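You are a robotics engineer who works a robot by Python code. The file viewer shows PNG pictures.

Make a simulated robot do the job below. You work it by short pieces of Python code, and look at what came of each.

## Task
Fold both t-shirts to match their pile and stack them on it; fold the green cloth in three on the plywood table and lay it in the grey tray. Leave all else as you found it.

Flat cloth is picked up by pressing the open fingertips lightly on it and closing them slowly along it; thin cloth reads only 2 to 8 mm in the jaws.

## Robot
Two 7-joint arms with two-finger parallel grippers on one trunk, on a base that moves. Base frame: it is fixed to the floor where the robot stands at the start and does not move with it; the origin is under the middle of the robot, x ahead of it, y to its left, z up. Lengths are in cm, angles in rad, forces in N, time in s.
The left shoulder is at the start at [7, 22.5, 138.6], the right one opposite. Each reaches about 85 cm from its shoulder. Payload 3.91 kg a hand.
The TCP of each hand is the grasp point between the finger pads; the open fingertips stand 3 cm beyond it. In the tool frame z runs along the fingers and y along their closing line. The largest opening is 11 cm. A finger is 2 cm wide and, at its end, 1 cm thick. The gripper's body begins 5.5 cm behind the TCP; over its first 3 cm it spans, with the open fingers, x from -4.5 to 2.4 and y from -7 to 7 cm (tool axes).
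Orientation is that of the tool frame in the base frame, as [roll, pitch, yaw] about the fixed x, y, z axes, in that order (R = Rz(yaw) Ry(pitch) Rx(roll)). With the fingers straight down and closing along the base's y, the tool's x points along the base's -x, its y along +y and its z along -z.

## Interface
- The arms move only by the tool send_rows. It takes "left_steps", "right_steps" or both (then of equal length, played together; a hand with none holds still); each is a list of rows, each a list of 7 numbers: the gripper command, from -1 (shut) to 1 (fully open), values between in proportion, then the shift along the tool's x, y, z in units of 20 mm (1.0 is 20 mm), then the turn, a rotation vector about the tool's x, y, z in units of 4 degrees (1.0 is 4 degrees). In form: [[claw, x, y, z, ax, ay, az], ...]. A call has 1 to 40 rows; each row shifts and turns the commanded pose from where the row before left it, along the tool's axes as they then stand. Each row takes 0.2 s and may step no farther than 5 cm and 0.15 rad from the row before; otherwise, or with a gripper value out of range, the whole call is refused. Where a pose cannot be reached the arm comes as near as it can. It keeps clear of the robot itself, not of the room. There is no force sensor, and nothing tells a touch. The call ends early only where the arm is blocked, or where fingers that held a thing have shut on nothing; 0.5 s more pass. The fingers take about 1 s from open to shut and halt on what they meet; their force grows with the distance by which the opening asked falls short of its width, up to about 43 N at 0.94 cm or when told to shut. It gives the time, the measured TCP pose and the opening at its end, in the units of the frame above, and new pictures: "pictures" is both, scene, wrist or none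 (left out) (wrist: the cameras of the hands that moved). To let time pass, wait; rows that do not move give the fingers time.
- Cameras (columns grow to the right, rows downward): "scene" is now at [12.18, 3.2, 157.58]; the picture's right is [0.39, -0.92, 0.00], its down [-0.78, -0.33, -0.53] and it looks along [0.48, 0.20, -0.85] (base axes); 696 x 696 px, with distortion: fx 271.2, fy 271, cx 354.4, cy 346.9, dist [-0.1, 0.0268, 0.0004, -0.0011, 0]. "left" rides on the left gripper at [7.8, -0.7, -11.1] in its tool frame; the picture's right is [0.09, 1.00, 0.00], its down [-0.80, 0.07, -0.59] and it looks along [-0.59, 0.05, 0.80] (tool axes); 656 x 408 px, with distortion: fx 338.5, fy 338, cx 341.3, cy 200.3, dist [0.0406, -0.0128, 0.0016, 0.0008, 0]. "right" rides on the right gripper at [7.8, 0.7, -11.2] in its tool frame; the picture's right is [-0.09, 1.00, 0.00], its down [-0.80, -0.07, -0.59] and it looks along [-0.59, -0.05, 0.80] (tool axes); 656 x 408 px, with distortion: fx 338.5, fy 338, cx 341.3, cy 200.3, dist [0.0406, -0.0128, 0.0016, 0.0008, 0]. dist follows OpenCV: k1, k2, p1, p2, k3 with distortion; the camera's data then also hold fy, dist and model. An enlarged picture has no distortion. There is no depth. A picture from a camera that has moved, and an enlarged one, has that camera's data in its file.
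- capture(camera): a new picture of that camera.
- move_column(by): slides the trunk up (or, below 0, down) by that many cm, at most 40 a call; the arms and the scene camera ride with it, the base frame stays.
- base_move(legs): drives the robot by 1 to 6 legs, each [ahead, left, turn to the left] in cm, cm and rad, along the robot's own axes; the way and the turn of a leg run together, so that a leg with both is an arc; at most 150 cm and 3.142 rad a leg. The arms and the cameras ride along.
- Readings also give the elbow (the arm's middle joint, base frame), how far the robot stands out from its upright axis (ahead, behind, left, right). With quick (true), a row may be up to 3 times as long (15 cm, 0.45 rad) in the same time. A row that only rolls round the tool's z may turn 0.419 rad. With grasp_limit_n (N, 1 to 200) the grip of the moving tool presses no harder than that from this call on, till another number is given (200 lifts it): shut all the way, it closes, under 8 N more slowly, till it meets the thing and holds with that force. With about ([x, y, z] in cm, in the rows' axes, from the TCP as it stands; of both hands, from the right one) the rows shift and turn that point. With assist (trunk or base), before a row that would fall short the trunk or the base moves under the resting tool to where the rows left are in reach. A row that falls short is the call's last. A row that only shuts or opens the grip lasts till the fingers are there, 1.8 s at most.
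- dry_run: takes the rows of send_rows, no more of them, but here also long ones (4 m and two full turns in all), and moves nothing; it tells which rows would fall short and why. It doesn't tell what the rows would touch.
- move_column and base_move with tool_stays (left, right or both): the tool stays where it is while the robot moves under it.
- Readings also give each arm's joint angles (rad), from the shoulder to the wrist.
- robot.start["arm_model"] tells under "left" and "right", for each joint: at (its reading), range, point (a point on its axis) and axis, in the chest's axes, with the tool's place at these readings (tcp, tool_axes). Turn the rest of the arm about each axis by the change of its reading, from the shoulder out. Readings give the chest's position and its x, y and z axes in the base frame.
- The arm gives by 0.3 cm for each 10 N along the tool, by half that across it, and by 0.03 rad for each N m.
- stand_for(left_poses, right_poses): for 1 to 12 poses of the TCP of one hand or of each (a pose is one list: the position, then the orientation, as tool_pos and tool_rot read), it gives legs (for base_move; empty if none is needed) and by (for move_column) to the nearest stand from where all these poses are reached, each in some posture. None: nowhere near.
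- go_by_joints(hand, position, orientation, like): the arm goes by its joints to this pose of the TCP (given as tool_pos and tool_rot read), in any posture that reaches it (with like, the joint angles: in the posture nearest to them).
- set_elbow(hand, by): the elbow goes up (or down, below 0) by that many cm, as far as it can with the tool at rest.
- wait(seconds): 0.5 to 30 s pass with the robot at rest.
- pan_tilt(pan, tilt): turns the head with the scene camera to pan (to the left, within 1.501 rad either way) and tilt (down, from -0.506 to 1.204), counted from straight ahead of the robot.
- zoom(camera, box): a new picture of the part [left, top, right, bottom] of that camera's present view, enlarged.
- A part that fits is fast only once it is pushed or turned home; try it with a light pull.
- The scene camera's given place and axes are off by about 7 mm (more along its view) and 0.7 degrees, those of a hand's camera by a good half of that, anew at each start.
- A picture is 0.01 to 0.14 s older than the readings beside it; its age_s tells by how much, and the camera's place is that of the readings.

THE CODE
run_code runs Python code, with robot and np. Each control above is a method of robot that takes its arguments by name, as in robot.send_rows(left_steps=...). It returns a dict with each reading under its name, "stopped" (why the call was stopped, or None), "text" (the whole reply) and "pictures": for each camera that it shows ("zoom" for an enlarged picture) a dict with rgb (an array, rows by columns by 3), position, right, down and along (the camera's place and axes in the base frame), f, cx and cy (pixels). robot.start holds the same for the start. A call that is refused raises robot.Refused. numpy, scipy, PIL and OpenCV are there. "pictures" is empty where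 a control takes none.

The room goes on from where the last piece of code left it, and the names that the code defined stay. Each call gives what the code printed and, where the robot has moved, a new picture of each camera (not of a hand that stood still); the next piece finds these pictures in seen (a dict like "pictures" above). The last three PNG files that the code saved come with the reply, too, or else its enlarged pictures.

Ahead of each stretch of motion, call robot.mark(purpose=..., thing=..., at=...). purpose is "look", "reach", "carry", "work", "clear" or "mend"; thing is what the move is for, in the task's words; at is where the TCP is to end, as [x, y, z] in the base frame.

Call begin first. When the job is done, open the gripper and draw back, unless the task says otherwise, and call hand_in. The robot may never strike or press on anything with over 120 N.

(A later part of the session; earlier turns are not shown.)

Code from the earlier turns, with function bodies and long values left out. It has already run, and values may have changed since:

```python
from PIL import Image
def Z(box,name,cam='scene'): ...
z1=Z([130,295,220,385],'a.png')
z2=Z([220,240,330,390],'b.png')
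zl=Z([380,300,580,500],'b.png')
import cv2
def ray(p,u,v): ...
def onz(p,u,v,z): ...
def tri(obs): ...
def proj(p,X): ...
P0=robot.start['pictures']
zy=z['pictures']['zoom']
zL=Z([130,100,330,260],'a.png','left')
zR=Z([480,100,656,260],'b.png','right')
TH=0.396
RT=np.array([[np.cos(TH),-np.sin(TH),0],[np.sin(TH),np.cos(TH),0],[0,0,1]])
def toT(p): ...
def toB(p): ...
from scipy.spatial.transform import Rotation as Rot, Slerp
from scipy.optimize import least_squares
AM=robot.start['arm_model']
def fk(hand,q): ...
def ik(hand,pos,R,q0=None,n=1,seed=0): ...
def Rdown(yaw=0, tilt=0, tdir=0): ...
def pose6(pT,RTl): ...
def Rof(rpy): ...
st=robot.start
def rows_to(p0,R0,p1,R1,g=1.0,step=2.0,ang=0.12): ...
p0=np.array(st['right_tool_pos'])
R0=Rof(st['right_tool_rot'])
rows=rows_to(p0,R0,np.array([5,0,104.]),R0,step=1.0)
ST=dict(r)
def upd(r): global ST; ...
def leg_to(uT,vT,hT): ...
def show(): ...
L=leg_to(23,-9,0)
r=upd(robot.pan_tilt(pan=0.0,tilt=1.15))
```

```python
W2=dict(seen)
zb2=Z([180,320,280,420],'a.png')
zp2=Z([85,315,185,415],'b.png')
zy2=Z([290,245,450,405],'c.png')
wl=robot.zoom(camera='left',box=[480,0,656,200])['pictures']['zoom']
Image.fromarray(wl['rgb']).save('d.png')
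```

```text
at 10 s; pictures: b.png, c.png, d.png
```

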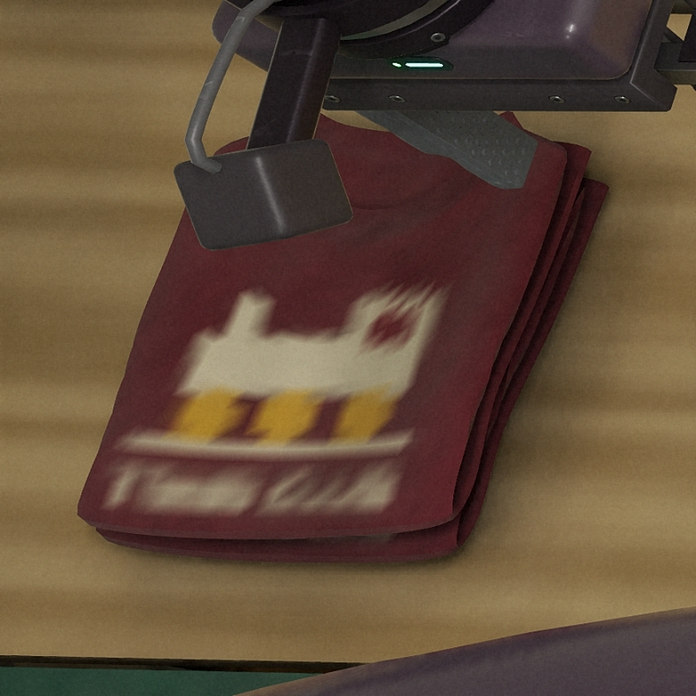

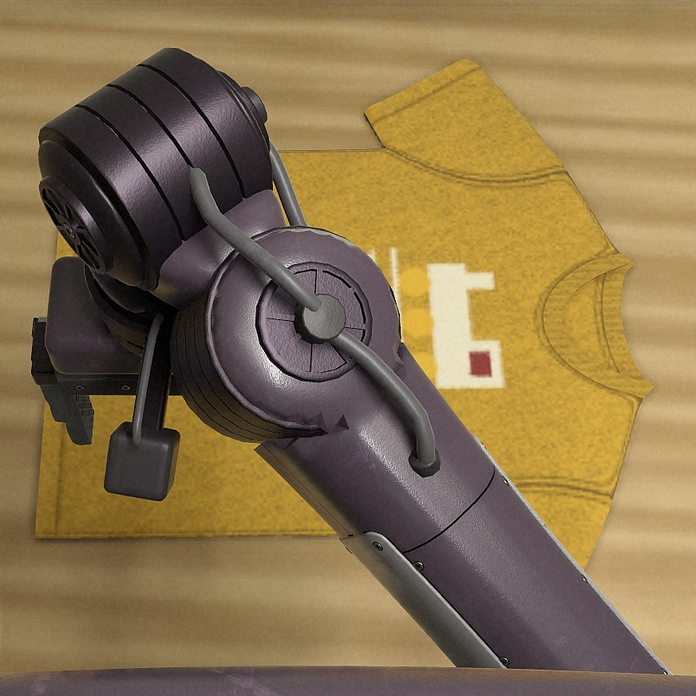

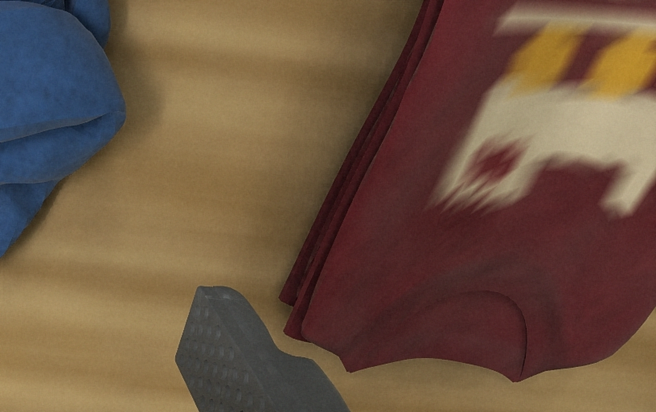

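View /workdir/runs/start0/a.png

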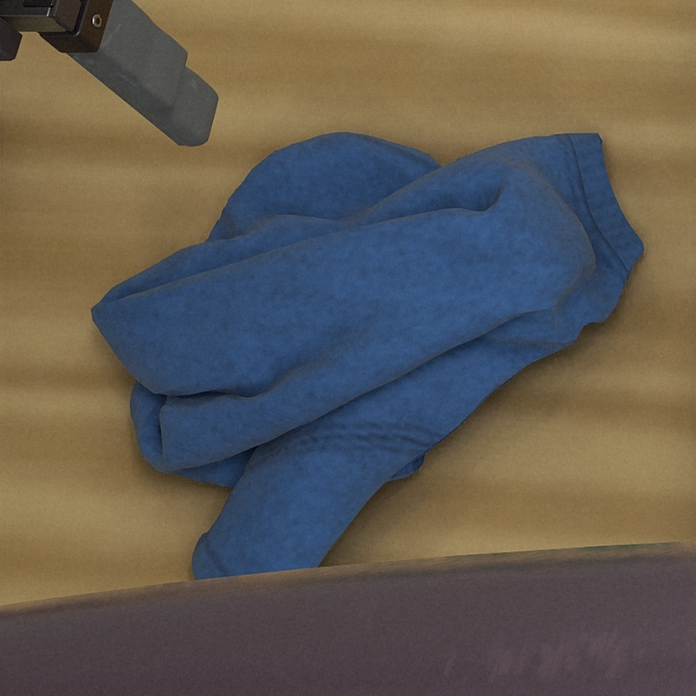

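```python
for hd in('left','right'):
    p=np.array(ST[hd+'_tool_pos']);R=Rof(ST[hd+'_tool_rot'])
    pts=[p+R@np.array([x,y,3]) for y in(-5.5,5.5) for x in(1,-1)]
    print(hd,proj(W2[hd],pts))
fl1=Z([170,105,250,185],'a.png','left');fl2=Z([425,120,505,200],'b.png','left')
fr1=Z([170,125,250,205],'c.png','right');fr2=Z([440,105,520,185],'d.png','right')
im=np.vstack([np.hstack([fl1['rgb'],fl2['rgb']]),np.hstack([fr1['rgb'],fr2['rgb']])]);print(fl1['rgb'].shape)
import os
for n in 'abcd': os.remove(n+'.png')
Image.fromarray(im).save('a.png')
for hd,zs in(('left',(fl1,fl2)),('right',(fr1,fr2))):
    p=np.array(ST[hd+'_tool_pos']);R=Rof(ST[hd+'_tool_rot'])
    for zz,y in zip(zs,(-5.5,5.5)): print(hd,y,proj(zz,[p+R@np.array([x,y,3]) for x in(1,-1)]).ravel())
```

```text
left [[220.47 127.14]
 [225.71 165.76]
 [461.71 146.49]
 [449.61 182.46]]
right [[220.16 147.14]
 [232.3  183.04]
 [461.6  127.59]
 [456.41 166.25]]
(412, 656, 3)
left -5.5 [380.57 114.27 406.75 312.66]
left 5.5 [312.08 136.63 250.93 321.19]
right -5.5 [378.65 114.15 440.21 298.41]
right 5.5 [235.41 116.28 209.59 314.92]
at 10 s; pictures: a.png
```

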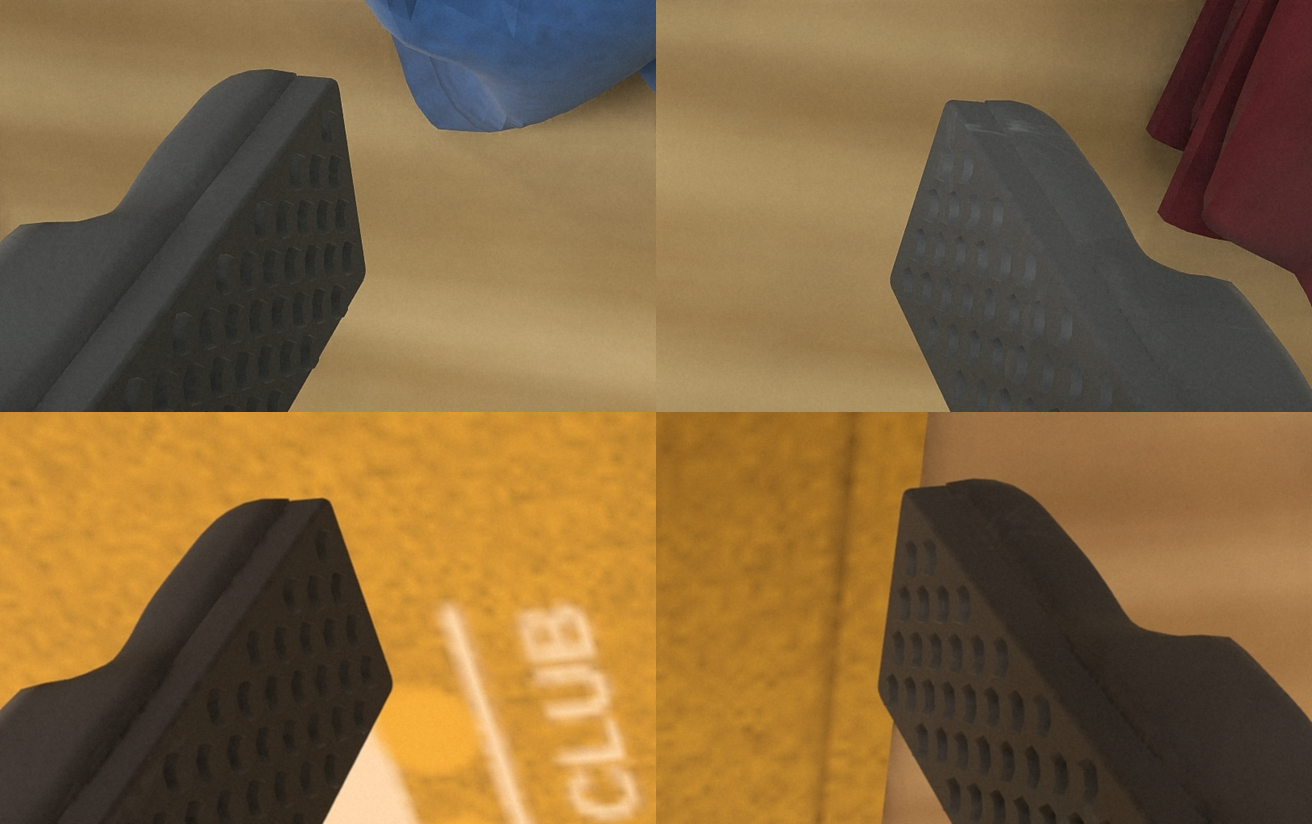

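```python
CAL={'scene':np.zeros(6),'left':np.zeros(6),'right':np.zeros(6)}
def cor(p,cam,cal=None):
    e=(cal or CAL)[cam];M=np.stack([p['right'],p['down'],p['along']],1).astype(float)
    U,_,Vt=np.linalg.svd(M);M=U@Vt
    q=dict(p);q['position']=np.array(p['position'])+M@e[:3];M2=M@Rot.from_rotvec(e[3:]).as_matrix()
    q['right'],q['down'],q['along']=M2.T;return q
OBS={ 'A':[('left',zL,401,169),('right',zR,396,172),('scene',zy,132,417),('scene',zy2,35,539),('right',W2['right'],475,46),('left',W2['left'],100,22),('scene',zl,441,663)],
 'B':[('scene',zy,141,228),('scene',zl,648,481)],
 'C':[('scene',zy,318,225),('scene',zy2,383,148)],'D':[('scene',zy,306,207),('scene',zy2,364,110)],'E':[('scene',zy,362,182),('scene',zy2,467,58)],
 'F':[('scene',zy,461,282),('scene',zy2,633,263)],'G':[('scene',zy,474,343),('scene',zy2,655,387)],
 'ncuff':[('right',W2['right'],209,35),('right',P0['right'],375,225)],
 'pR':[('scene',z1,545,138),('left',wl,349,372),('scene',zp2,512,113)],'pL':[('scene',z1,353,140),('left',wl,516,382),('scene',zp2,325,114)],
 'pFRb':[('scene',zp2,609,185),('left',wl,279,297)],'pFRt':[('scene',zp2,591,149),('left',wl,284,333)],
 'pNL':[('scene',z1,110,497),('scene',zp2,77,515)],
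 'blueC1':[('scene',zb2,599,134),('right',W2['right'],568,132),('scene',z2,453,374)],'blueC2':[('scene',zb2,644,249),('right',W2['right'],554,81),('scene',z2,481,436)]}
FIX=[]
for hd,zz,y,uv in(('left',fl1,-5.5,((337,77),(367,273))),('left',fl2,5.5,((291,99),(234,281))),('right',fr1,-5.5,((329,85),(393,276))),('right',fr2,5.5,((248,77),(221,278)))):
    p=np.array(ST[hd+'_tool_pos']);R=Rof(ST[hd+'_tool_rot'])
    for x,(u,v) in zip((1,-1),uv): FIX.append((hd,zz,u,v,p+R@np.array([x,y,3]),0.006))
FLAT=['A','B','C','D','E','F','G','ncuff']
def bundle():
    global CAL
    names=list(OBS);X0=np.array([tri([(p,u,v) for c,p,u,v in OBS[n]])[0] for n in names])
    def f(x):
        cal={'scene':x[:6],'left':x[6:12],'right':x[12:18]};X=x[19:].reshape(-1,3);r=[]
        for n,Xi in zip(names,X):
            for c,p,u,v in OBS[n]:
                r+=list((proj(cor(p,c,cal),Xi)[0]-[u,v])/p['f']/0.0025)
            if n in FLAT:r.append((Xi[2]-x[18])/0.1)
        for c,p,u,v,Xi,s in FIX: r+=list((proj(cor(p,c,cal),Xi)[0]-[u,v])/p['f']/s)
        r+=list(x[:3]/.6)+list(x[3:6]/.01)+list(x[6:9]/.3)+list(x[9:12]/.006)+list(x[12:15]/.3)+list(x[15:18]/.006)
        return np.array(r)
    s=least_squares(f,np.r_[np.zeros(18),80.5,X0.ravel()],x_scale='jac');x=s.x
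    CAL={'scene':x[:6],'left':x[6:12],'right':x[12:18]}
    cov=np.linalg.inv(s.jac.T@s.jac)
    print('rms',np.sqrt(np.mean(s.fun**2)),'flat z',x[18],'+-',np.sqrt(cov[18,18]))
    for c in CAL:print(c,CAL[c][:3],np.degrees(CAL[c][3:]))
    for n,Xi in zip(names,x[19:].reshape(-1,3)):print(n,toT(Xi))
bundle()
def PT(cam,p,u,v,z): return toT(onz(cor(p,cam),u,v,z))
```

```text
rms 0.42191117342940493 flat z 80.04121680635856 +- 0.1894412361441176
scene [-0.4   0.12  0.08] [-0.14 -0.45 -0.12]
left [0.21 0.26 0.24] [-0.17  0.2   0.21]
right [0.14 0.19 0.63] [-0.02  0.05  0.05]
A [61.44  9.33 80.04]
B [94.46 10.02 80.04]
C [ 95.29 -15.99  80.04]
D [ 99.16 -14.49  80.04]
E [104.75 -23.41  80.04]
F [ 84.25 -35.16  80.04]
G [ 73.48 -35.33  80.04]
ncuff [ 58.35 -15.45  80.05]
pR [73.59 55.78 83.13]
pL [73.8  66.22 82.51]
pFRb [70.57 51.53 80.57]
pFRt [71.71 51.45 82.64]
pNL [52.29 68.84 83.51]
blueC1 [71.1  20.33 80.55]
blueC2 [65.52 17.58 80.08]
at 10 s; pictures: none, as the robot has not moved
```

```python
def ortho(p,cam,ur,vr,z,s=12,grid=5,name=None,gain=1.0):
    q=cor(p,cam);us=np.arange(ur[1],ur[0],-1/s);vs=np.arange(vr[1],vr[0],-1/s)
    U,V=np.meshgrid(us,vs,indexing='ij');X=toB(np.stack([U.ravel(),V.ravel(),np.full(U.size,z)],1))
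    uv=proj(q,X).reshape(*U.shape,2).astype(np.float32)
    im=cv2.remap(np.ascontiguousarray(p['rgb']),uv[...,0],uv[...,1],cv2.INTER_CUBIC)
    im=np.clip(im*gain,0,255).astype(np.uint8)
    if grid:
        ov=im.copy()
        for u in range(int(np.ceil(ur[0]/grid)*grid),int(ur[1])+1,grid):
            y=int(round((ur[1]-u)*s));cv2.line(ov,(0,y),(im.shape[1],y),(255,255,255),1)
        for v in range(int(np.ceil(vr[0]/grid)*grid),int(vr[1])+1,grid):
            x=int(round((vr[1]-v)*s));cv2.line(ov,(x,0),(x,im.shape[0]),(255,255,255),1)
        im=cv2.addWeighted(ov,.3,im,.7,0)
        for u in range(int(np.ceil(ur[0]/grid)*grid),int(ur[1])+1,grid):
            cv2.putText(im,str(u),(2,int(round((ur[1]-u)*s))-2),0,.42,(255,255,255),1,cv2.LINE_AA)
        for v in range(int(np.ceil(vr[0]/grid)*grid),int(vr[1])+1,grid):
            cv2.putText(im,str(v),(int(round((vr[1]-v)*s))+2,12),0,.42,(255,255,255),1,cv2.LINE_AA)
    if name:Image.fromarray(im).save(name)
    return im
a=ortho(z1,'scene',(45,80),(45,75),83,s=20,gain=1.4);b=ortho(zp2,'scene',(45,80),(45,75),83,s=20,gain=1.4)
Image.fromarray(np.hstack([a,b])).save('a.png')
a=ortho(zy2,'scene',(45,112),(-45,15),80,s=11);b=ortho(zy,'scene',(45,112),(-45,15),80,s=11)
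Image.fromarray(np.hstack([a,b])).save('b.png')
```

```text
at 10 s; pictures: a.png, b.png
```

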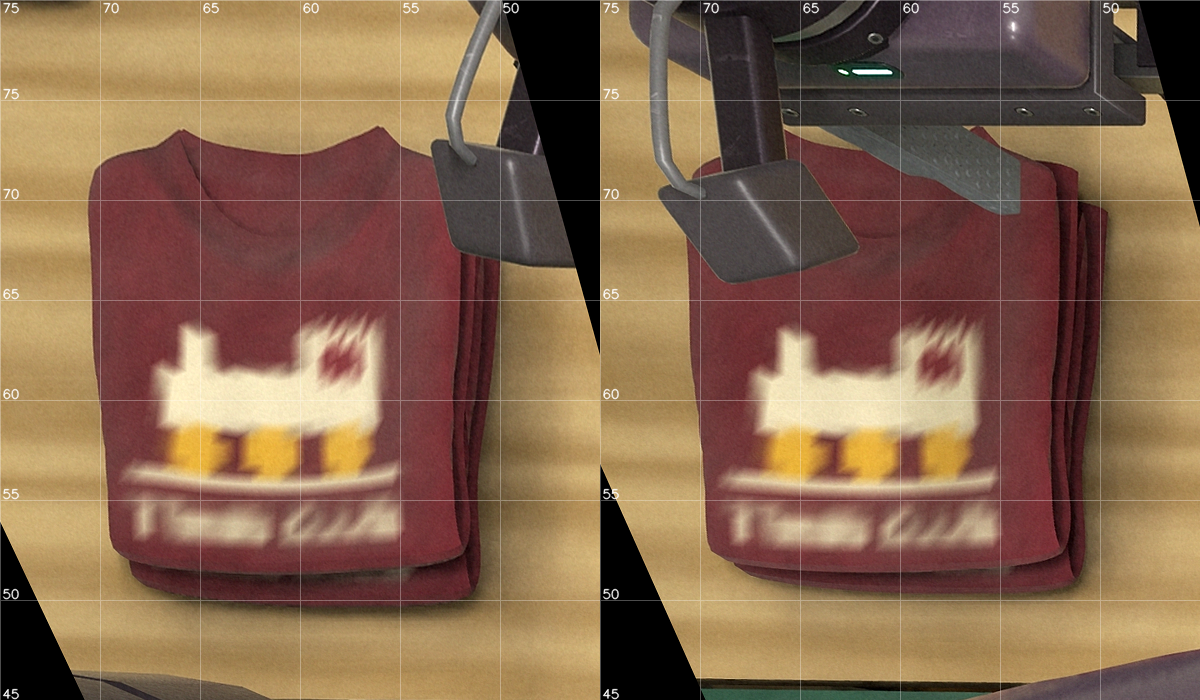

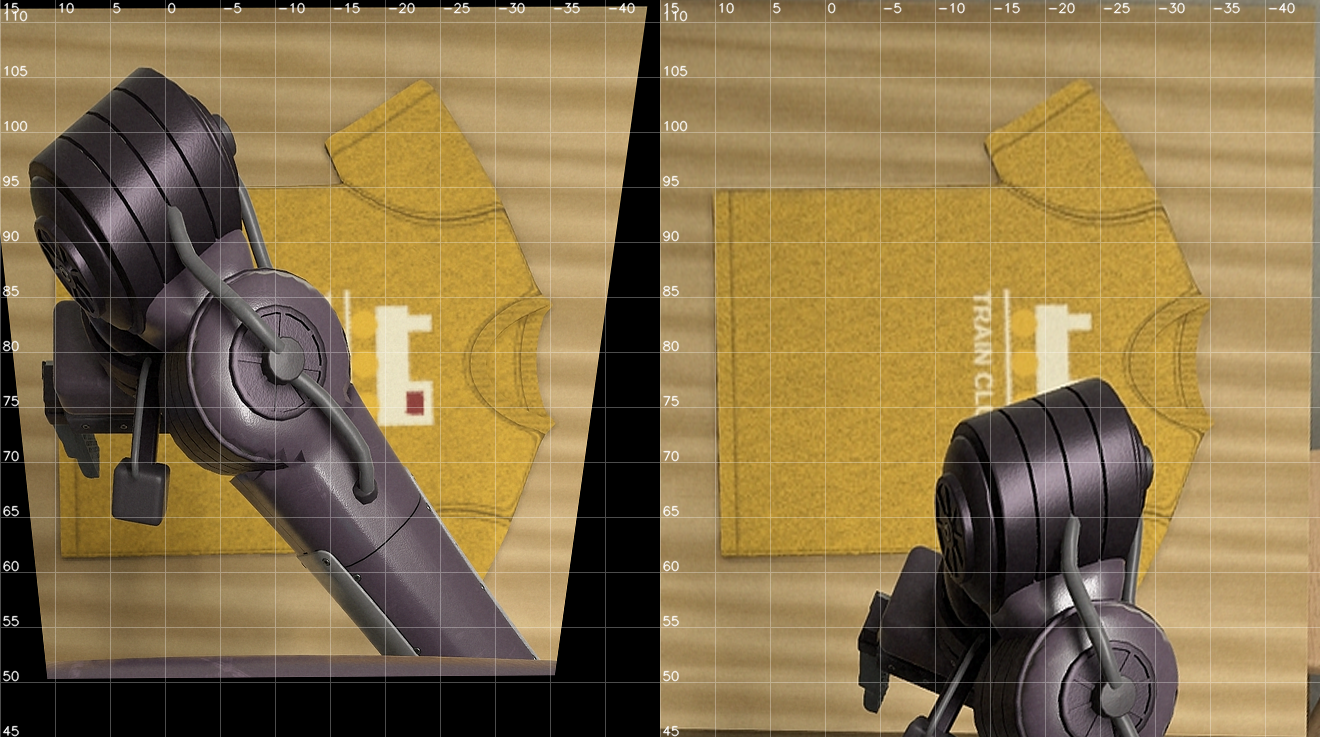

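```python
def toChest(pT,RTl,rob,cz):
    Rz=Rot.from_euler('z',rob[2]).as_matrix()
    return Rz.T@(np.array(pT,float)-np.array([rob[0],rob[1],cz]))-np.array([.45,.3,0]),Rz.T@RTl
def margin(hand,q):
    lo,hi=np.array(AM[hand]['range']).T;return np.minimum(q-lo,hi-q)
def follow(hand,path,rob,cz,q0):
    q=np.array(q0);out=[]
    for p,R in path:
        e,q=ik(hand,*toChest(p,R,rob,cz),q0=q)[0];out.append((e,q))
    return out
def plan_post(hand,path,rob,cz,n=14,top=4):
    sols=[q for e,q in ik(hand,*toChest(*path[0],rob,cz),n=n) if e<.1];res=[]
    for q in sols:
        o=follow(hand,path,rob,cz,q)
        res.append((max(e for e,_ in o),min(margin(hand,x).min() for _,x in o),q,o[-1][1]))
    res.sort(key=lambda x:(round(x[0],1),-x[1]))
    for e,m,q,q1 in res[:top]:print(hand,'err %.2f marg %.2f'%(e,m),q,'elb',fk(hand,q)[2][3],'->',q1,'elb',fk(hand,q1)[2][3])
    return res
rob=(23.26,-9,0);cz=121.6
def ypath(v,yaw):
    return [([84,v,95],Rdown(yaw)),([87.5,v,83],Rdown(yaw)),([87,v,100],Rdown(yaw)),([87,v,119],Rdown(yaw)),([76,v,107],Rdown(yaw,10)),([66,v,95],Rdown(yaw,25)),([54,v,83],Rdown(yaw,40))]
rl=plan_post('left',ypath(8,-90),rob,cz,top=8);rr=plan_post('right',ypath(-30.5,90),rob,cz,top=8)
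print(follow('left',[([60.9,32,105.6-17],Rdown(0)),([70,22,92],Rdown(-45))]+ypath(8,-90),rob,cz,ST['left_joint angles']))
print(follow('right',[([60,-3.5,104-17],Rdown(0)),([72,-18,92],Rdown(45))]+ypath(-30.5,90),rob,cz,ST['right_joint angles']))
```

```text
left err 1.52 marg 0.02 [ 1.76  0.33 -1.98  1.05 -1.35  0.33  0.72] elb [35.19 30.27  4.74] -> [ 1.58  0.57 -2.52  2.41 -0.82 -1.33  1.57] elb [32.46 37.49 -1.1 ]
left err 1.52 marg 0.02 [ 1.68  0.35 -1.82  1.01 -1.45  0.2   0.66] elb [35.33 30.65  2.82] -> [ 1.58  0.57 -2.52  2.41 -0.82 -1.33  1.57] elb [32.46 37.49 -1.1 ]
right err 1.67 marg 0.02 [ 1.69  0.44 -1.84  1.03 -1.45  0.2   0.58] elb [ 34.4  -33.92   2.83] -> [ 1.52  0.44 -2.55  2.39 -1.45 -1.38  2.3 ] elb [ 34.11 -34.56  -3.12]
right err 1.67 marg 0.02 [ 1.69  0.44 -1.84  1.03 -1.45  0.2   0.58] elb [ 34.4  -33.92   2.83] -> [ 1.52  0.44 -2.55  2.39 -1.45 -1.38  2.3 ] elb [ 34.11 -34.56  -3.12]
right err 5.44 marg 0.02 [ 1.95 -0.38  2.38  1.18  1.07  0.57  2.34] elb [ 33.48 -12.95   9.15] -> [ 1.56 -0.38  2.55  2.39  1.45 -1.26  0.8 ] elb [ 34.85 -12.68  -1.83]
[(np.float64(4.491520275773334e-07), array([ 1.99,  1.44, -2.25,  1.93, -1.3 , -0.04,  2.03])), (np.float64(2.1659889520047664e-05), array([ 1.95,  0.98, -2.18,  1.78, -1.24,  0.14,  1.55])), (np.float64(0.00020734736764662046), array([ 1.89,  0.28, -2.26,  1.14, -1.14,  0.52,  0.86])), (np.float64(4.927924390363828e-05), array([ 1.58,  0.08, -2.41,  0.7 , -0.95,  0.61,  0.82])), (np.float64(0.00014933216981428922), array([ 1.89,  0.17, -2.23,  0.87, -1.31,  0.63,  0.67])), (np.float64(1.5198188492882676), array([ 2.23,  0.  , -2.55,  0.74, -1.45,  1.1 ,  0.5 ])), (np.float64(0.0003730986976438386), array([ 2.3 ,  0.55, -2.21,  1.76, -1.16,  0.41,  1.13])), (np.float64(0.0001903664514258501), array([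 2.15,  0.73, -2.31,  2.31, -1.  , -0.32,  1.44])), (np.float64(5.1312544845225054e-05), array([ 1.58,  0.57, -2.52,  2.41, -0.82, -1.33,  1.57]))]
[(np.float64(0.4701840260471509), array([ 0.12, -0.11, -0.75,  1.84, -0.  , -1.99,  0.76])), (np.float64(2.5828645679469435), array([ 0.26, -0.08, -0.3 ,  1.82, -0.  , -1.99, -0.47])), (np.float64(1.1026272048400239), array([ 0.67, -0.01, -0.02,  1.36, -0.  , -1.99, -1.55])), (np.float64(1.8787472323627195e-05), array([ 0.71, -0.01, -0.01,  0.96, -0.  , -1.68, -1.55])), (np.float64(1.9519543426293502), array([ 0.84, -0.01, -0.01,  1.21, -0.  , -1.99, -1.55])), (np.float64(4.721754782340886), array([ 1.77, -0.1 , -0.31,  0.05,  0.88, -1.99, -2.38])), (np.float64(14.348816652218405), array([ 1.53, -0.13, -0.42,  0.05,  1.45, -1.99, -2.88])), (np.float64(23.142252551468044), array([ 1.27, -0.14, -0.45,  0.05,  1.45, -1.99, -2.85])), (np.float64(30.225447026534376), array([ 0.88, -0.38,  1.78,  0.05,  1.45,  1.3 , -2.14]))]
at 10 s; pictures: none, as the robot has not moved
```

```python
CMD={};GW={'left':11.,'right':11.}
def meas(h): return toT(ST[h+'_tool_pos']),RT.T@Rof(ST[h+'_tool_rot'])
def sync(*hs):
    for h in hs or('left','right'): CMD[h]=meas(h)
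def g_of(w): return float(np.clip(-1+2*w/11,-1,1))
def mark(purpose,thing,pT): robot.mark(purpose=purpose,thing=thing,at=[float(x) for x in toB(pT)])
from scipy.interpolate import PchipInterpolator
def interp(h,wps,ns,smooth=True):
    # wps: list of (pos,R,width); ns: rows per segment
    P=[CMD[h][0]]+[np.array(w[0],float) if w[0] is not None else None for w in wps];Rs=[CMD[h][1]]+[w[1] for w in wps];Ws=[GW[h]]+[w[2] if len(w)>2 else None for w in wps]
    for i in range(1,len(P)):
        if P[i] is None:P[i]=P[i-1]
        if Rs[i] is None:Rs[i]=Rs[i-1]
        if Ws[i] is None:Ws[i]=Ws[i-1]
    t=np.r_[0,np.cumsum(ns)];tt=np.arange(1,t[-1]+1)
    pp=PchipInterpolator(t,np.array(P))(tt) if smooth and len(P)>2 else np.stack([np.interp(tt,t,np.array(P)[:,k]) for k in range(3)],1)
    RR=Slerp(t,Rot.from_matrix(Rs))(tt).as_matrix();ww=np.interp(tt,t,Ws)
    return list(zip(pp,RR,ww))
def mkrows(h,tr):
    p,R=CMD[h];rows=[]
    for pn,Rn,w in tr:
        rows.append([g_of(w)]+[float(x) for x in R.T@(pn-p)/2]+[float(x) for x in Rot.from_matrix(R.T@Rn).as_rotvec()/np.radians(4)]);p,R=pn,Rn
    return rows
def auto_ns(paths,step,ang):
    ns=None
    for h,wps in paths.items():
        p,R=CMD[h];n=[]
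        for w in wps:
            pn=p if w[0] is None else np.array(w[0],float);Rn=R if w[1] is None else w[1]
            n.append(int(max(1,np.ceil(np.linalg.norm(pn-p)/step),np.ceil(Rot.from_matrix(R.T@Rn).magnitude()/ang))));p,R=pn,Rn
        ns=n if ns is None else list(np.maximum(ns,n))
    return ns
def go(left=None,right=None,ns=None,step=3.0,ang=0.13,dry=False,smooth=True,check=True,quiet=False,**kw):
    paths={h:w for h,w in(('left',left),('right',right)) if w is not None}
    if ns is None: ns=auto_ns(paths,step,ang)
    trs={h:interp(h,w,ns,smooth) for h,w in paths.items()}
    return play(trs,dry,check,quiet,**kw)
def play(trs,dry=False,check=True,quiet=False,**kw):
    N=len(next(iter(trs.values())));r=None
    for s in range(0,N,40):
        part={h:t[s:s+40] for h,t in trs.items()}
        args={h+'_steps':mkrows(h,t) for h,t in part.items()}
        if dry or check:
            txt=robot.dry_run(**args)['text']
            if dry: print(N,'rows:',txt);return txt
            if 'would fall short' in txt: print('NOT RUN',s,txt);raise RuntimeError('falls short')
        r=upd(robot.send_rows(**args,**kw))
        for h,t in part.items(): CMD[h]=(t[-1][0],t[-1][1]);GW[h]=float(t[-1][2])
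        if r['stopped']:
            print('STOPPED',r['stopped']);sync(*part);show();return r
    if not quiet:
        show()
        for h in trs:
            p,R=meas(h);print('  err',h,p-CMD[h][0],np.round(Rot.from_matrix(R@CMD[h][1].T).as_rotvec(),3))
    return r
def gbj(h,pT,R,like):
    p=pose6(pT,R);r=upd(robot.go_by_joints(hand=h,position=p[:3],orientation=p[3:],like=[float(x) for x in like]));CMD[h]=(np.array(pT,float),R);return r
def column(by,**kw):
    r=upd(robot.move_column(by=by,**kw));sync();return r
sync()
mark('reach','yellow t-shirt',[83,-30.5,95])
e,q=ik('right',*toChest([83,-30.5,112],Rdown(90),rob,138.6),q0=[1.89,0.28,-2.26,1.14,-1.14,0.52,0.86])[0];print(e,q)
r=gbj('right',[83,-30.5,112],Rdown(90),q);show()
go(left=[([83,8.2,112],Rdown(-90),5.0)],dry=True)
```

```text
6.109462634231454e-06 [ 1.93  0.4  -2.29  1.22 -1.13  0.5   0.82]
t 14.7 robotT [23.3  -8.98] hd 0.001 chest z 138.66 out [67.0, 26.0, 59.0, 41.0] stopped None
  left tcp [ 61.12  31.98 105.52] tip [ 61.12  31.97 102.52] z [-0. -0. -1.] y [-0.  1. -0.] w 11.0 q [ 1.99  1.44 -2.25  1.94 -1.31 -0.04  2.04] elb [ 35.45  43.06 139.7 ]
  right tcp [ 83.02 -30.47 112.  ] tip [ 83.03 -30.48 109.  ] z [ 0. -0. -1.] y [-1.   -0.01 -0.  ] w 11.0 q [ 1.92  0.42 -2.25  1.24 -1.16  0.46  0.8 ] elb [ 56.97 -42.35 147.1 ]
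13 rows: every row is in reach
at 15 s; pictures: scene, right
```

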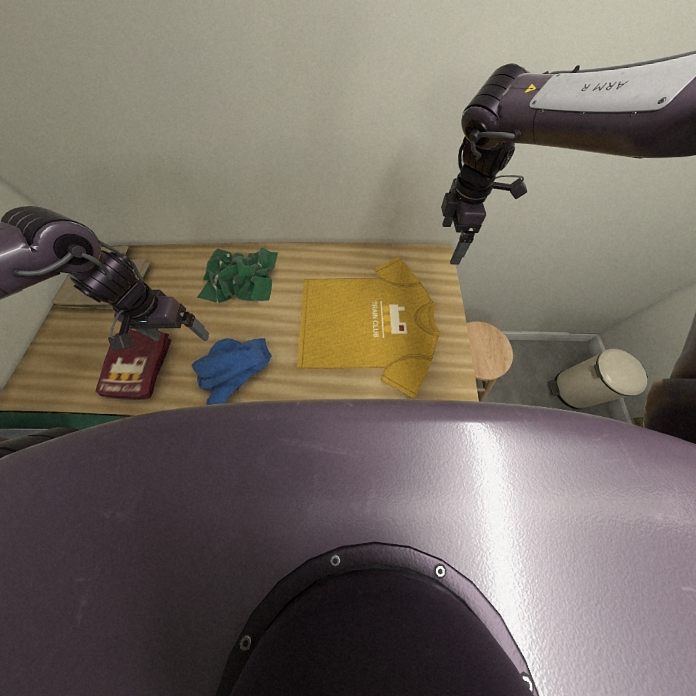

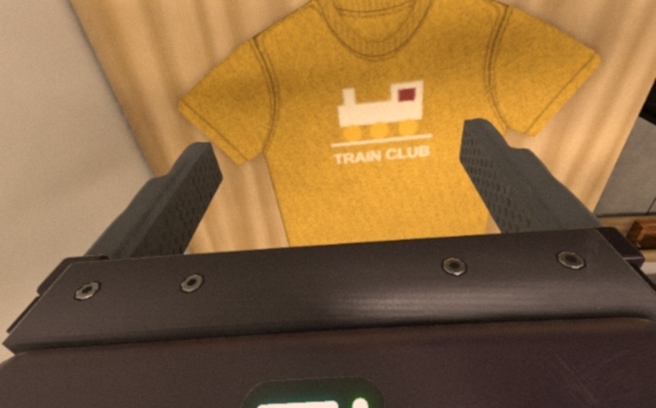

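```python
W3=dict(seen)
zy3=Z([290,245,450,405],'a.png')
zg3=Z([190,230,290,330],'b.png')
mark('reach','yellow t-shirt',[85,8.2,95])
go(left=[([85,8.2,112],Rdown(-90),5.0)],quiet=True)
column(-17);show()
```

```text
t 20.4 robotT [23.3  -8.98] hd 0.001 chest z 121.62 out [68.0, 26.0, 37.0, 42.0] stopped None
  left tcp [84.95  7.98 95.22] tip [84.95  7.97 92.22] z [ 0. -0. -1.] y [1. 0. 0.] w 4.99 q [ 1.89  0.26 -2.26  1.1  -1.16  0.54  0.84] elb [ 58.4   19.91 129.7 ]
  right tcp [ 82.96 -30.6   95.04] tip [ 82.96 -30.6   92.04] z [ 0. -0. -1.] y [-1. -0. -0.] w 11.0 q [ 1.93  0.43 -2.26  1.25 -1.16  0.47  0.81] elb [ 56.84 -42.41 130.3 ]
at 20 s; pictures: scene, right, left, a.png, b.png
```

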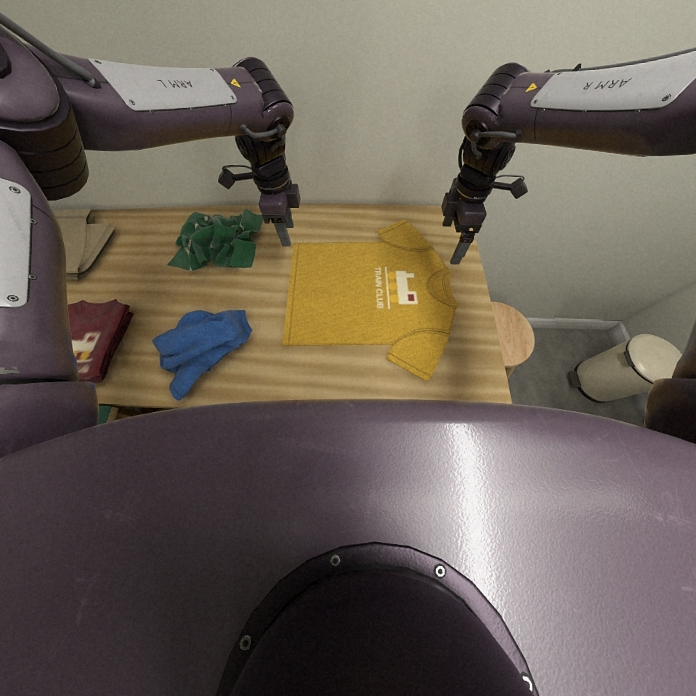

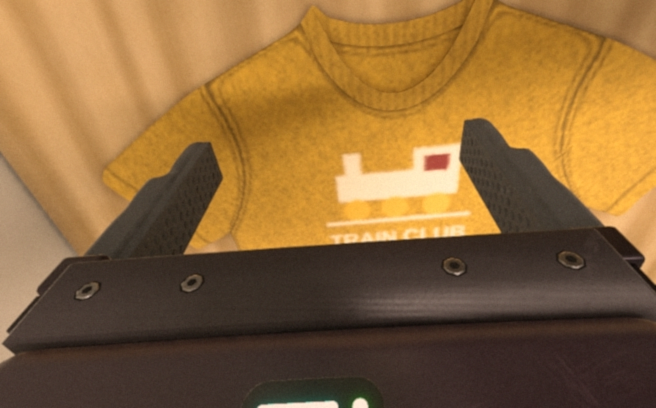

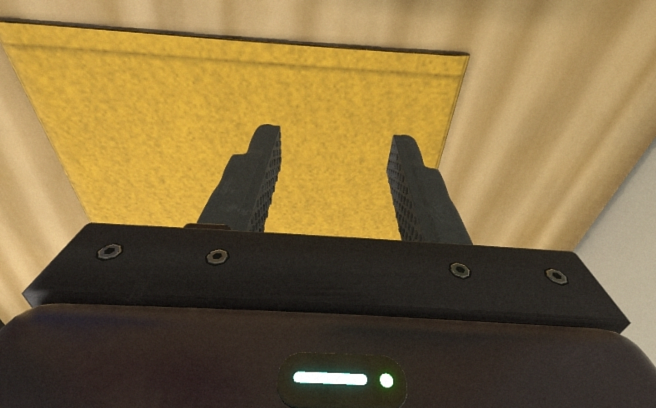

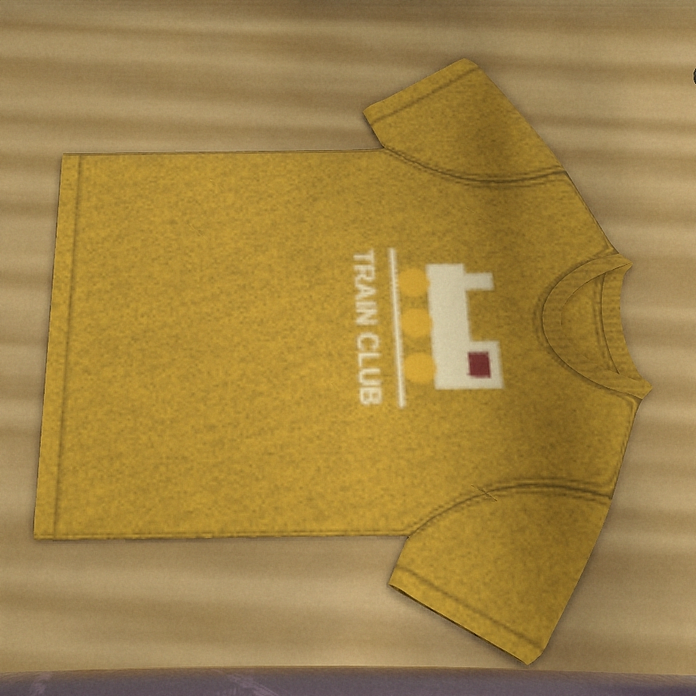

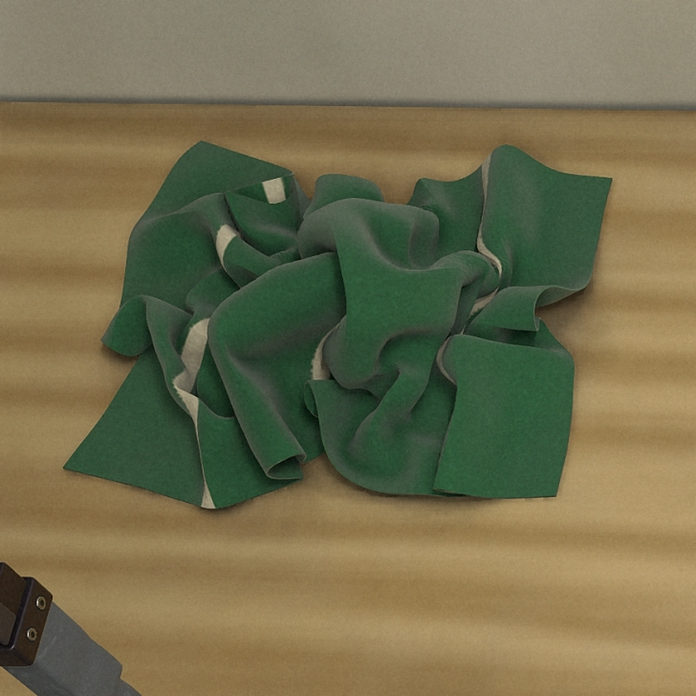

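```python
W4=dict(seen)
OBS['B']+=[('left',W4['left'],469.5,54),('scene',zy3,62,154)]
OBS['F']+=[('right',W4['right'],313,5)]
OBS['D']+=[('right',W3['right'],243,164)]
OBS['ncuff']+=[('right',W3['right'],533,137),('scene',zy3,388,583)]
OBS['win']=[('right',W3['right'],407,95),('right',W4['right'],436,162),('scene',zy3,479,364)];FLAT.append('win')
bundle()
a=ortho(W4['left'],'left',(70,100),(-5,15),80,s=20);b=ortho(W4['right'],'right',(70,100),(-40,-20),80,s=20)
Image.fromarray(np.hstack([a,b])).save('a.png')
mark('reach','yellow t-shirt',[87.5,-11,83])
go(left=[([87,8.2,87],Rdown(-90)),([87,8.2,84],None)],right=[([87.9,-30.5,87],Rdown(90),5.0),([87.9,-30.5,84],None)],ns=[5,3])
```

```text
rms 0.48605035588094947 flat z 80.17012908779294 +- 0.13946887407366632
scene [-0.46  0.13  0.19] [-0.18 -0.43 -0.14]
left [0.24 0.3  0.24] [0.   0.09 0.2 ]
right [0.18 0.26 0.58] [ 0.25 -0.03  0.07]
A [61.3   9.33 80.12]
B [94.35 10.07 80.15]
C [ 95.02 -15.93  80.17]
D [ 98.49 -14.4   80.21]
E [104.45 -23.31  80.17]
F [ 84.24 -35.12  80.13]
G [ 73.31 -35.21  80.17]
ncuff [ 58.14 -15.34  80.24]
pR [73.56 55.76 83.  ]
pL [73.81 66.25 82.33]
pFRb [70.51 51.47 80.51]
pFRt [71.65 51.39 82.59]
pNL [52.25 68.81 83.41]
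blueC1 [70.97 20.3  80.58]
blueC2 [65.38 17.54 80.15]
win [ 75.21 -22.52  80.18]
t 23.1 robotT [23.3  -8.98] hd 0.001 chest z 121.72 out [70.0, 26.0, 33.0, 34.0] stopped None
  left tcp [87.16  8.2  83.89] tip [87.16  8.19 80.89] z [ 0. -0. -1.] y [1. 0. 0.] w 4.99 q [ 1.56  0.15 -2.2   0.72 -1.11  0.45  0.68] elb [ 60.04  16.3  120.4 ]
  right tcp [ 87.97 -30.34  83.92] tip [ 87.97 -30.34  80.92] z [-0.  0. -1.] y [-1.  0.  0.] w 4.99 q [ 1.55  0.19 -2.21  0.66 -1.12  0.48  0.59] elb [ 59.92 -35.56 119.9 ]
  err left [ 0.16  0.   -0.11] [-0. -0.  0.]
  err right [ 0.07  0.16 -0.08] [ 0.  0. -0.]
at 23 s; pictures: scene, right, left, a.png
```

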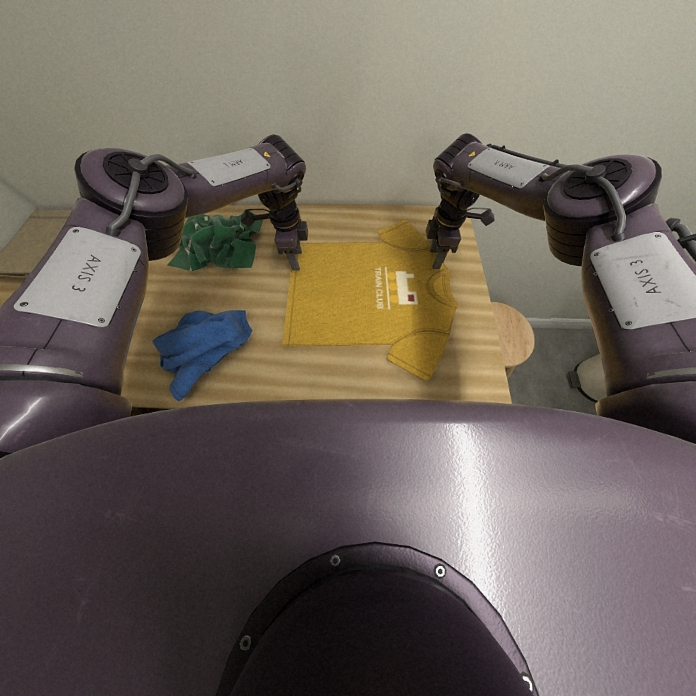

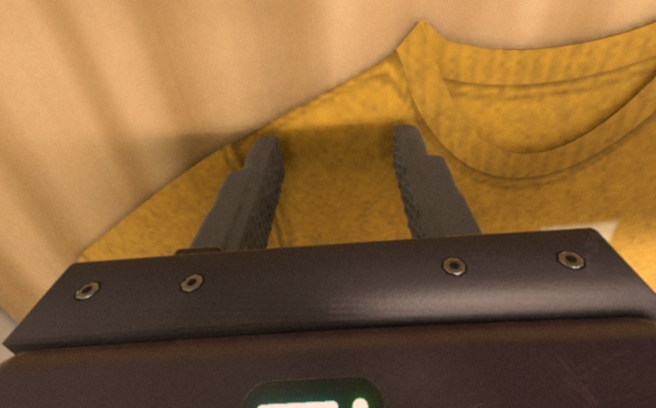

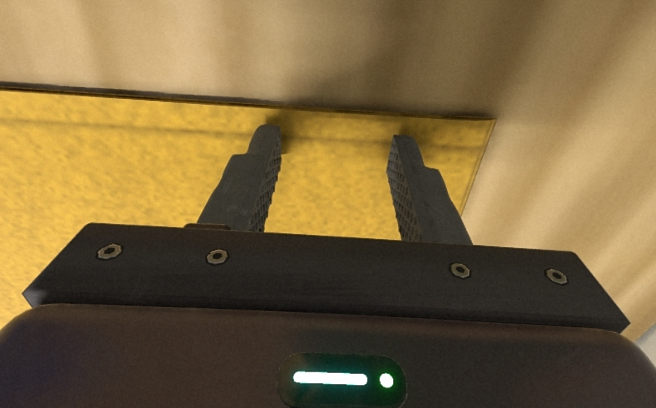

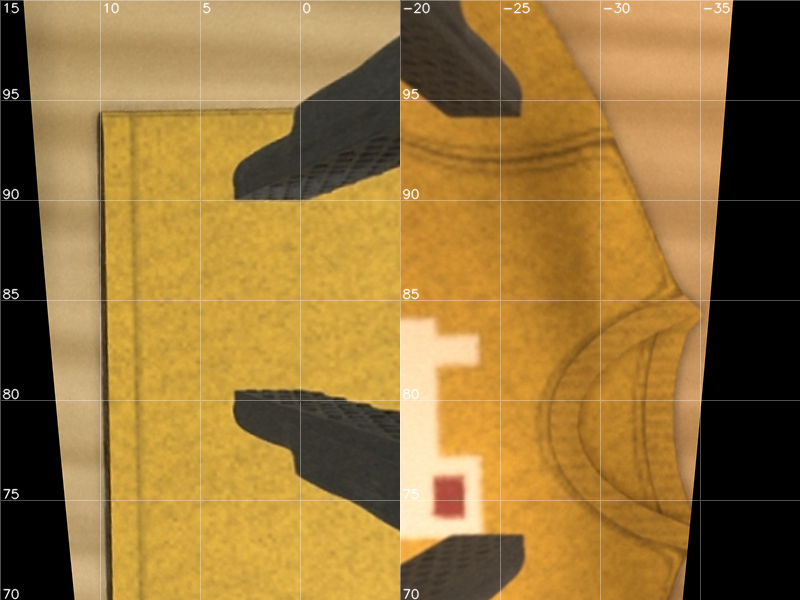

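```python
for zt_ in (80.1,79.8,79.6,79.4,79.2):
    go(left=[([87,8.2,zt_+3],None)],right=[([87.9,-30.5,zt_+3],None)],ns=[1],quiet=True,check=False)
    e=[meas(h)[0][2]-CMD[h][0][2] for h in('left','right')]
    print(zt_,np.round(e,2),ST['chest position'][2],ST['time_s'])
    if min(e)>0.05: break
show()
zL=Z([230,80,470,230],'a.png','left')
```

```text
80.1 [0.16 0.13] 121.74 23.7
t 23.7 robotT [23.3  -8.98] hd 0.001 chest z 121.74 out [70.0, 26.0, 33.0, 34.0] stopped None
  left tcp [87.17  8.25 83.26] tip [87.17  8.25 80.26] z [ 0. -0. -1.] y [1. 0. 0.] w 4.99 q [ 1.54  0.13 -2.2   0.69 -1.1   0.46  0.68] elb [ 59.97  15.9  119.8 ]
  right tcp [ 87.88 -30.42  83.23] tip [ 87.88 -30.41  80.23] z [ 0.  0. -1.] y [-1.  0. -0.] w 4.99 q [ 1.53  0.18 -2.21  0.63 -1.11  0.48  0.59] elb [ 59.94 -35.25 119.4 ]
at 24 s; pictures: scene, right, left, a.png
```

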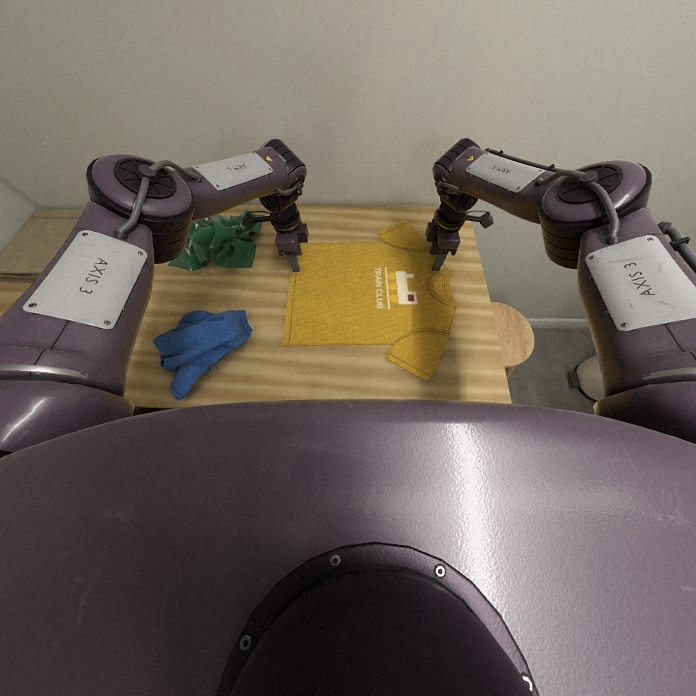

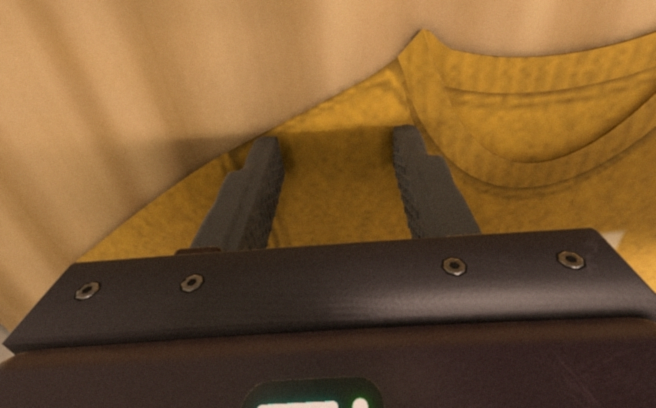

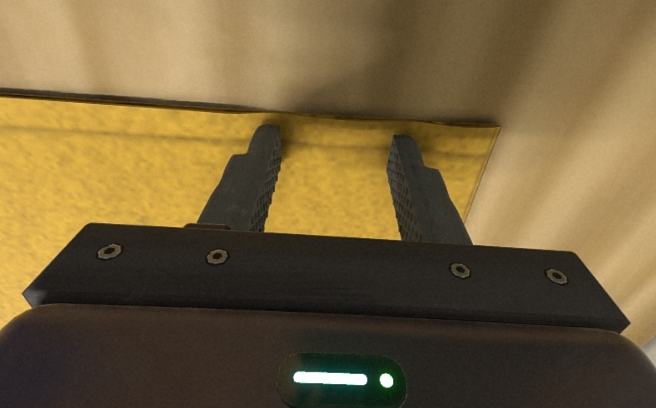

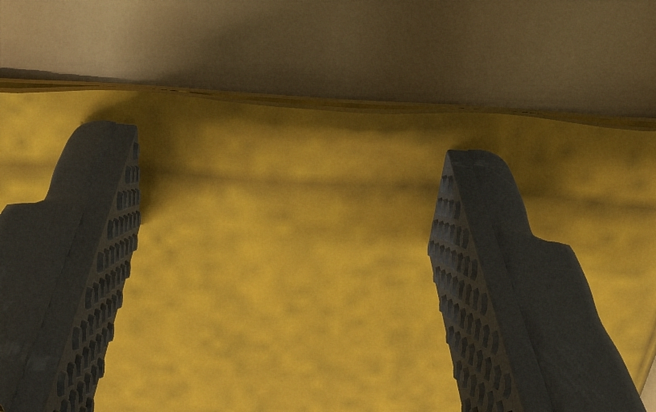

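```python
go(left=[([87,8.2,82.95],None)],right=[([87.9,-30.5,82.95],None)],ns=[1],check=False)
zL=Z([230,80,470,230],'a.png','left')
```

```text
t 24.1 robotT [23.3  -8.98] hd 0.001 chest z 121.74 out [70.0, 26.0, 33.0, 34.0] stopped None
  left tcp [87.17  8.26 83.24] tip [87.18  8.26 80.24] z [ 0. -0. -1.] y [1. 0. 0.] w 4.99 q [ 1.54  0.13 -2.2   0.69 -1.1   0.46  0.68] elb [ 59.97  15.9  119.7 ]
  right tcp [ 87.88 -30.42  83.2 ] tip [ 87.88 -30.41  80.2 ] z [ 0.  0. -1.] y [-1.  0. -0.] w 4.99 q [ 1.53  0.18 -2.21  0.63 -1.11  0.48  0.58] elb [ 59.89 -35.12 119.3 ]
  err left [0.17 0.06 0.29] [-0. -0.  0.]
  err right [-0.02  0.08  0.25] [ 0. -0. -0.]
at 24 s; pictures: scene, a.png
```

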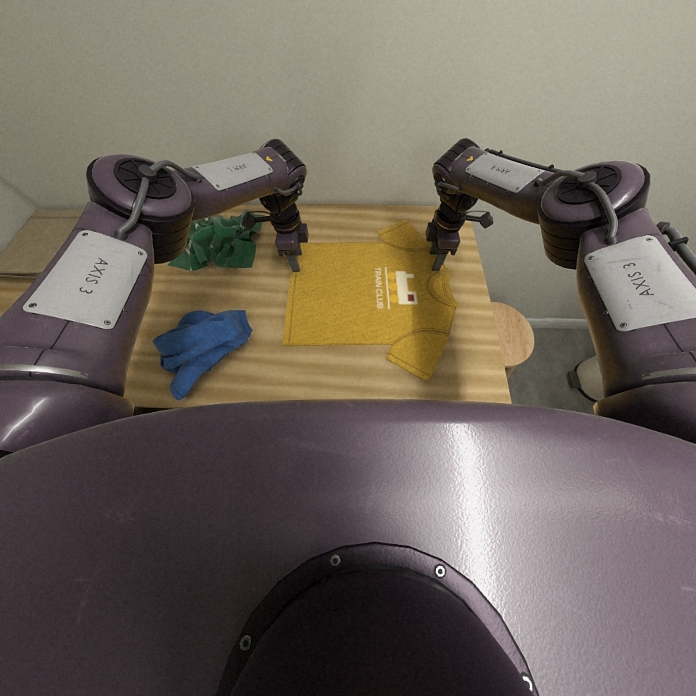

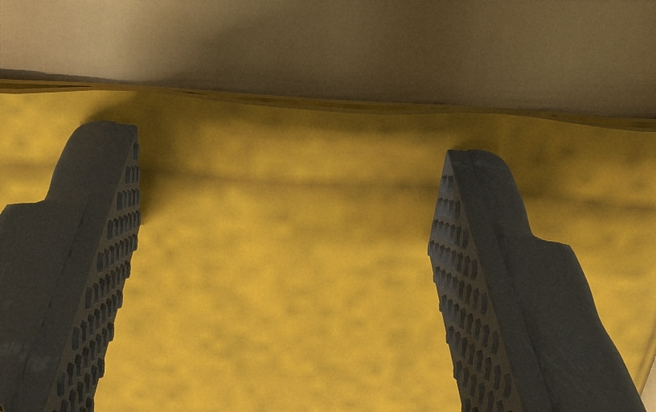

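```python
mark('work','yellow t-shirt',[87.5,-11,83.1])
go(left=[([87,8.2,83.1],None,2.6)],right=[([87.9,-30.5,83.1],None,2.6)],ns=[5],check=False)
zL=Z([230,60,470,230],'a.png','left');zR=Z([220,60,460,230],'b.png','right')
```

```text
t 26.6 robotT [23.3  -8.98] hd 0.001 chest z 121.73 out [70.0, 26.0, 33.0, 34.0] stopped None
  left tcp [87.18  8.23 83.25] tip [87.19  8.23 80.25] z [ 0. -0. -1.] y [ 1. -0.  0.] w 2.56 q [ 1.54  0.13 -2.2   0.69 -1.1   0.45  0.68] elb [ 59.97  15.9  119.8 ]
  right tcp [ 87.92 -30.37  83.22] tip [ 87.9  -30.37  80.22] z [-0.01  0.   -1.  ] y [-1.    0.    0.01] w 2.55 q [ 1.53  0.17 -2.22  0.61 -1.11  0.5   0.58] elb [ 59.97 -34.93 119.2 ]
  err left [0.18 0.03 0.15] [-0. -0. -0.]
  err right [0.02 0.13 0.12] [ 0.    0.01 -0.  ]
at 27 s; pictures: scene, right, left, a.png, b.png
```

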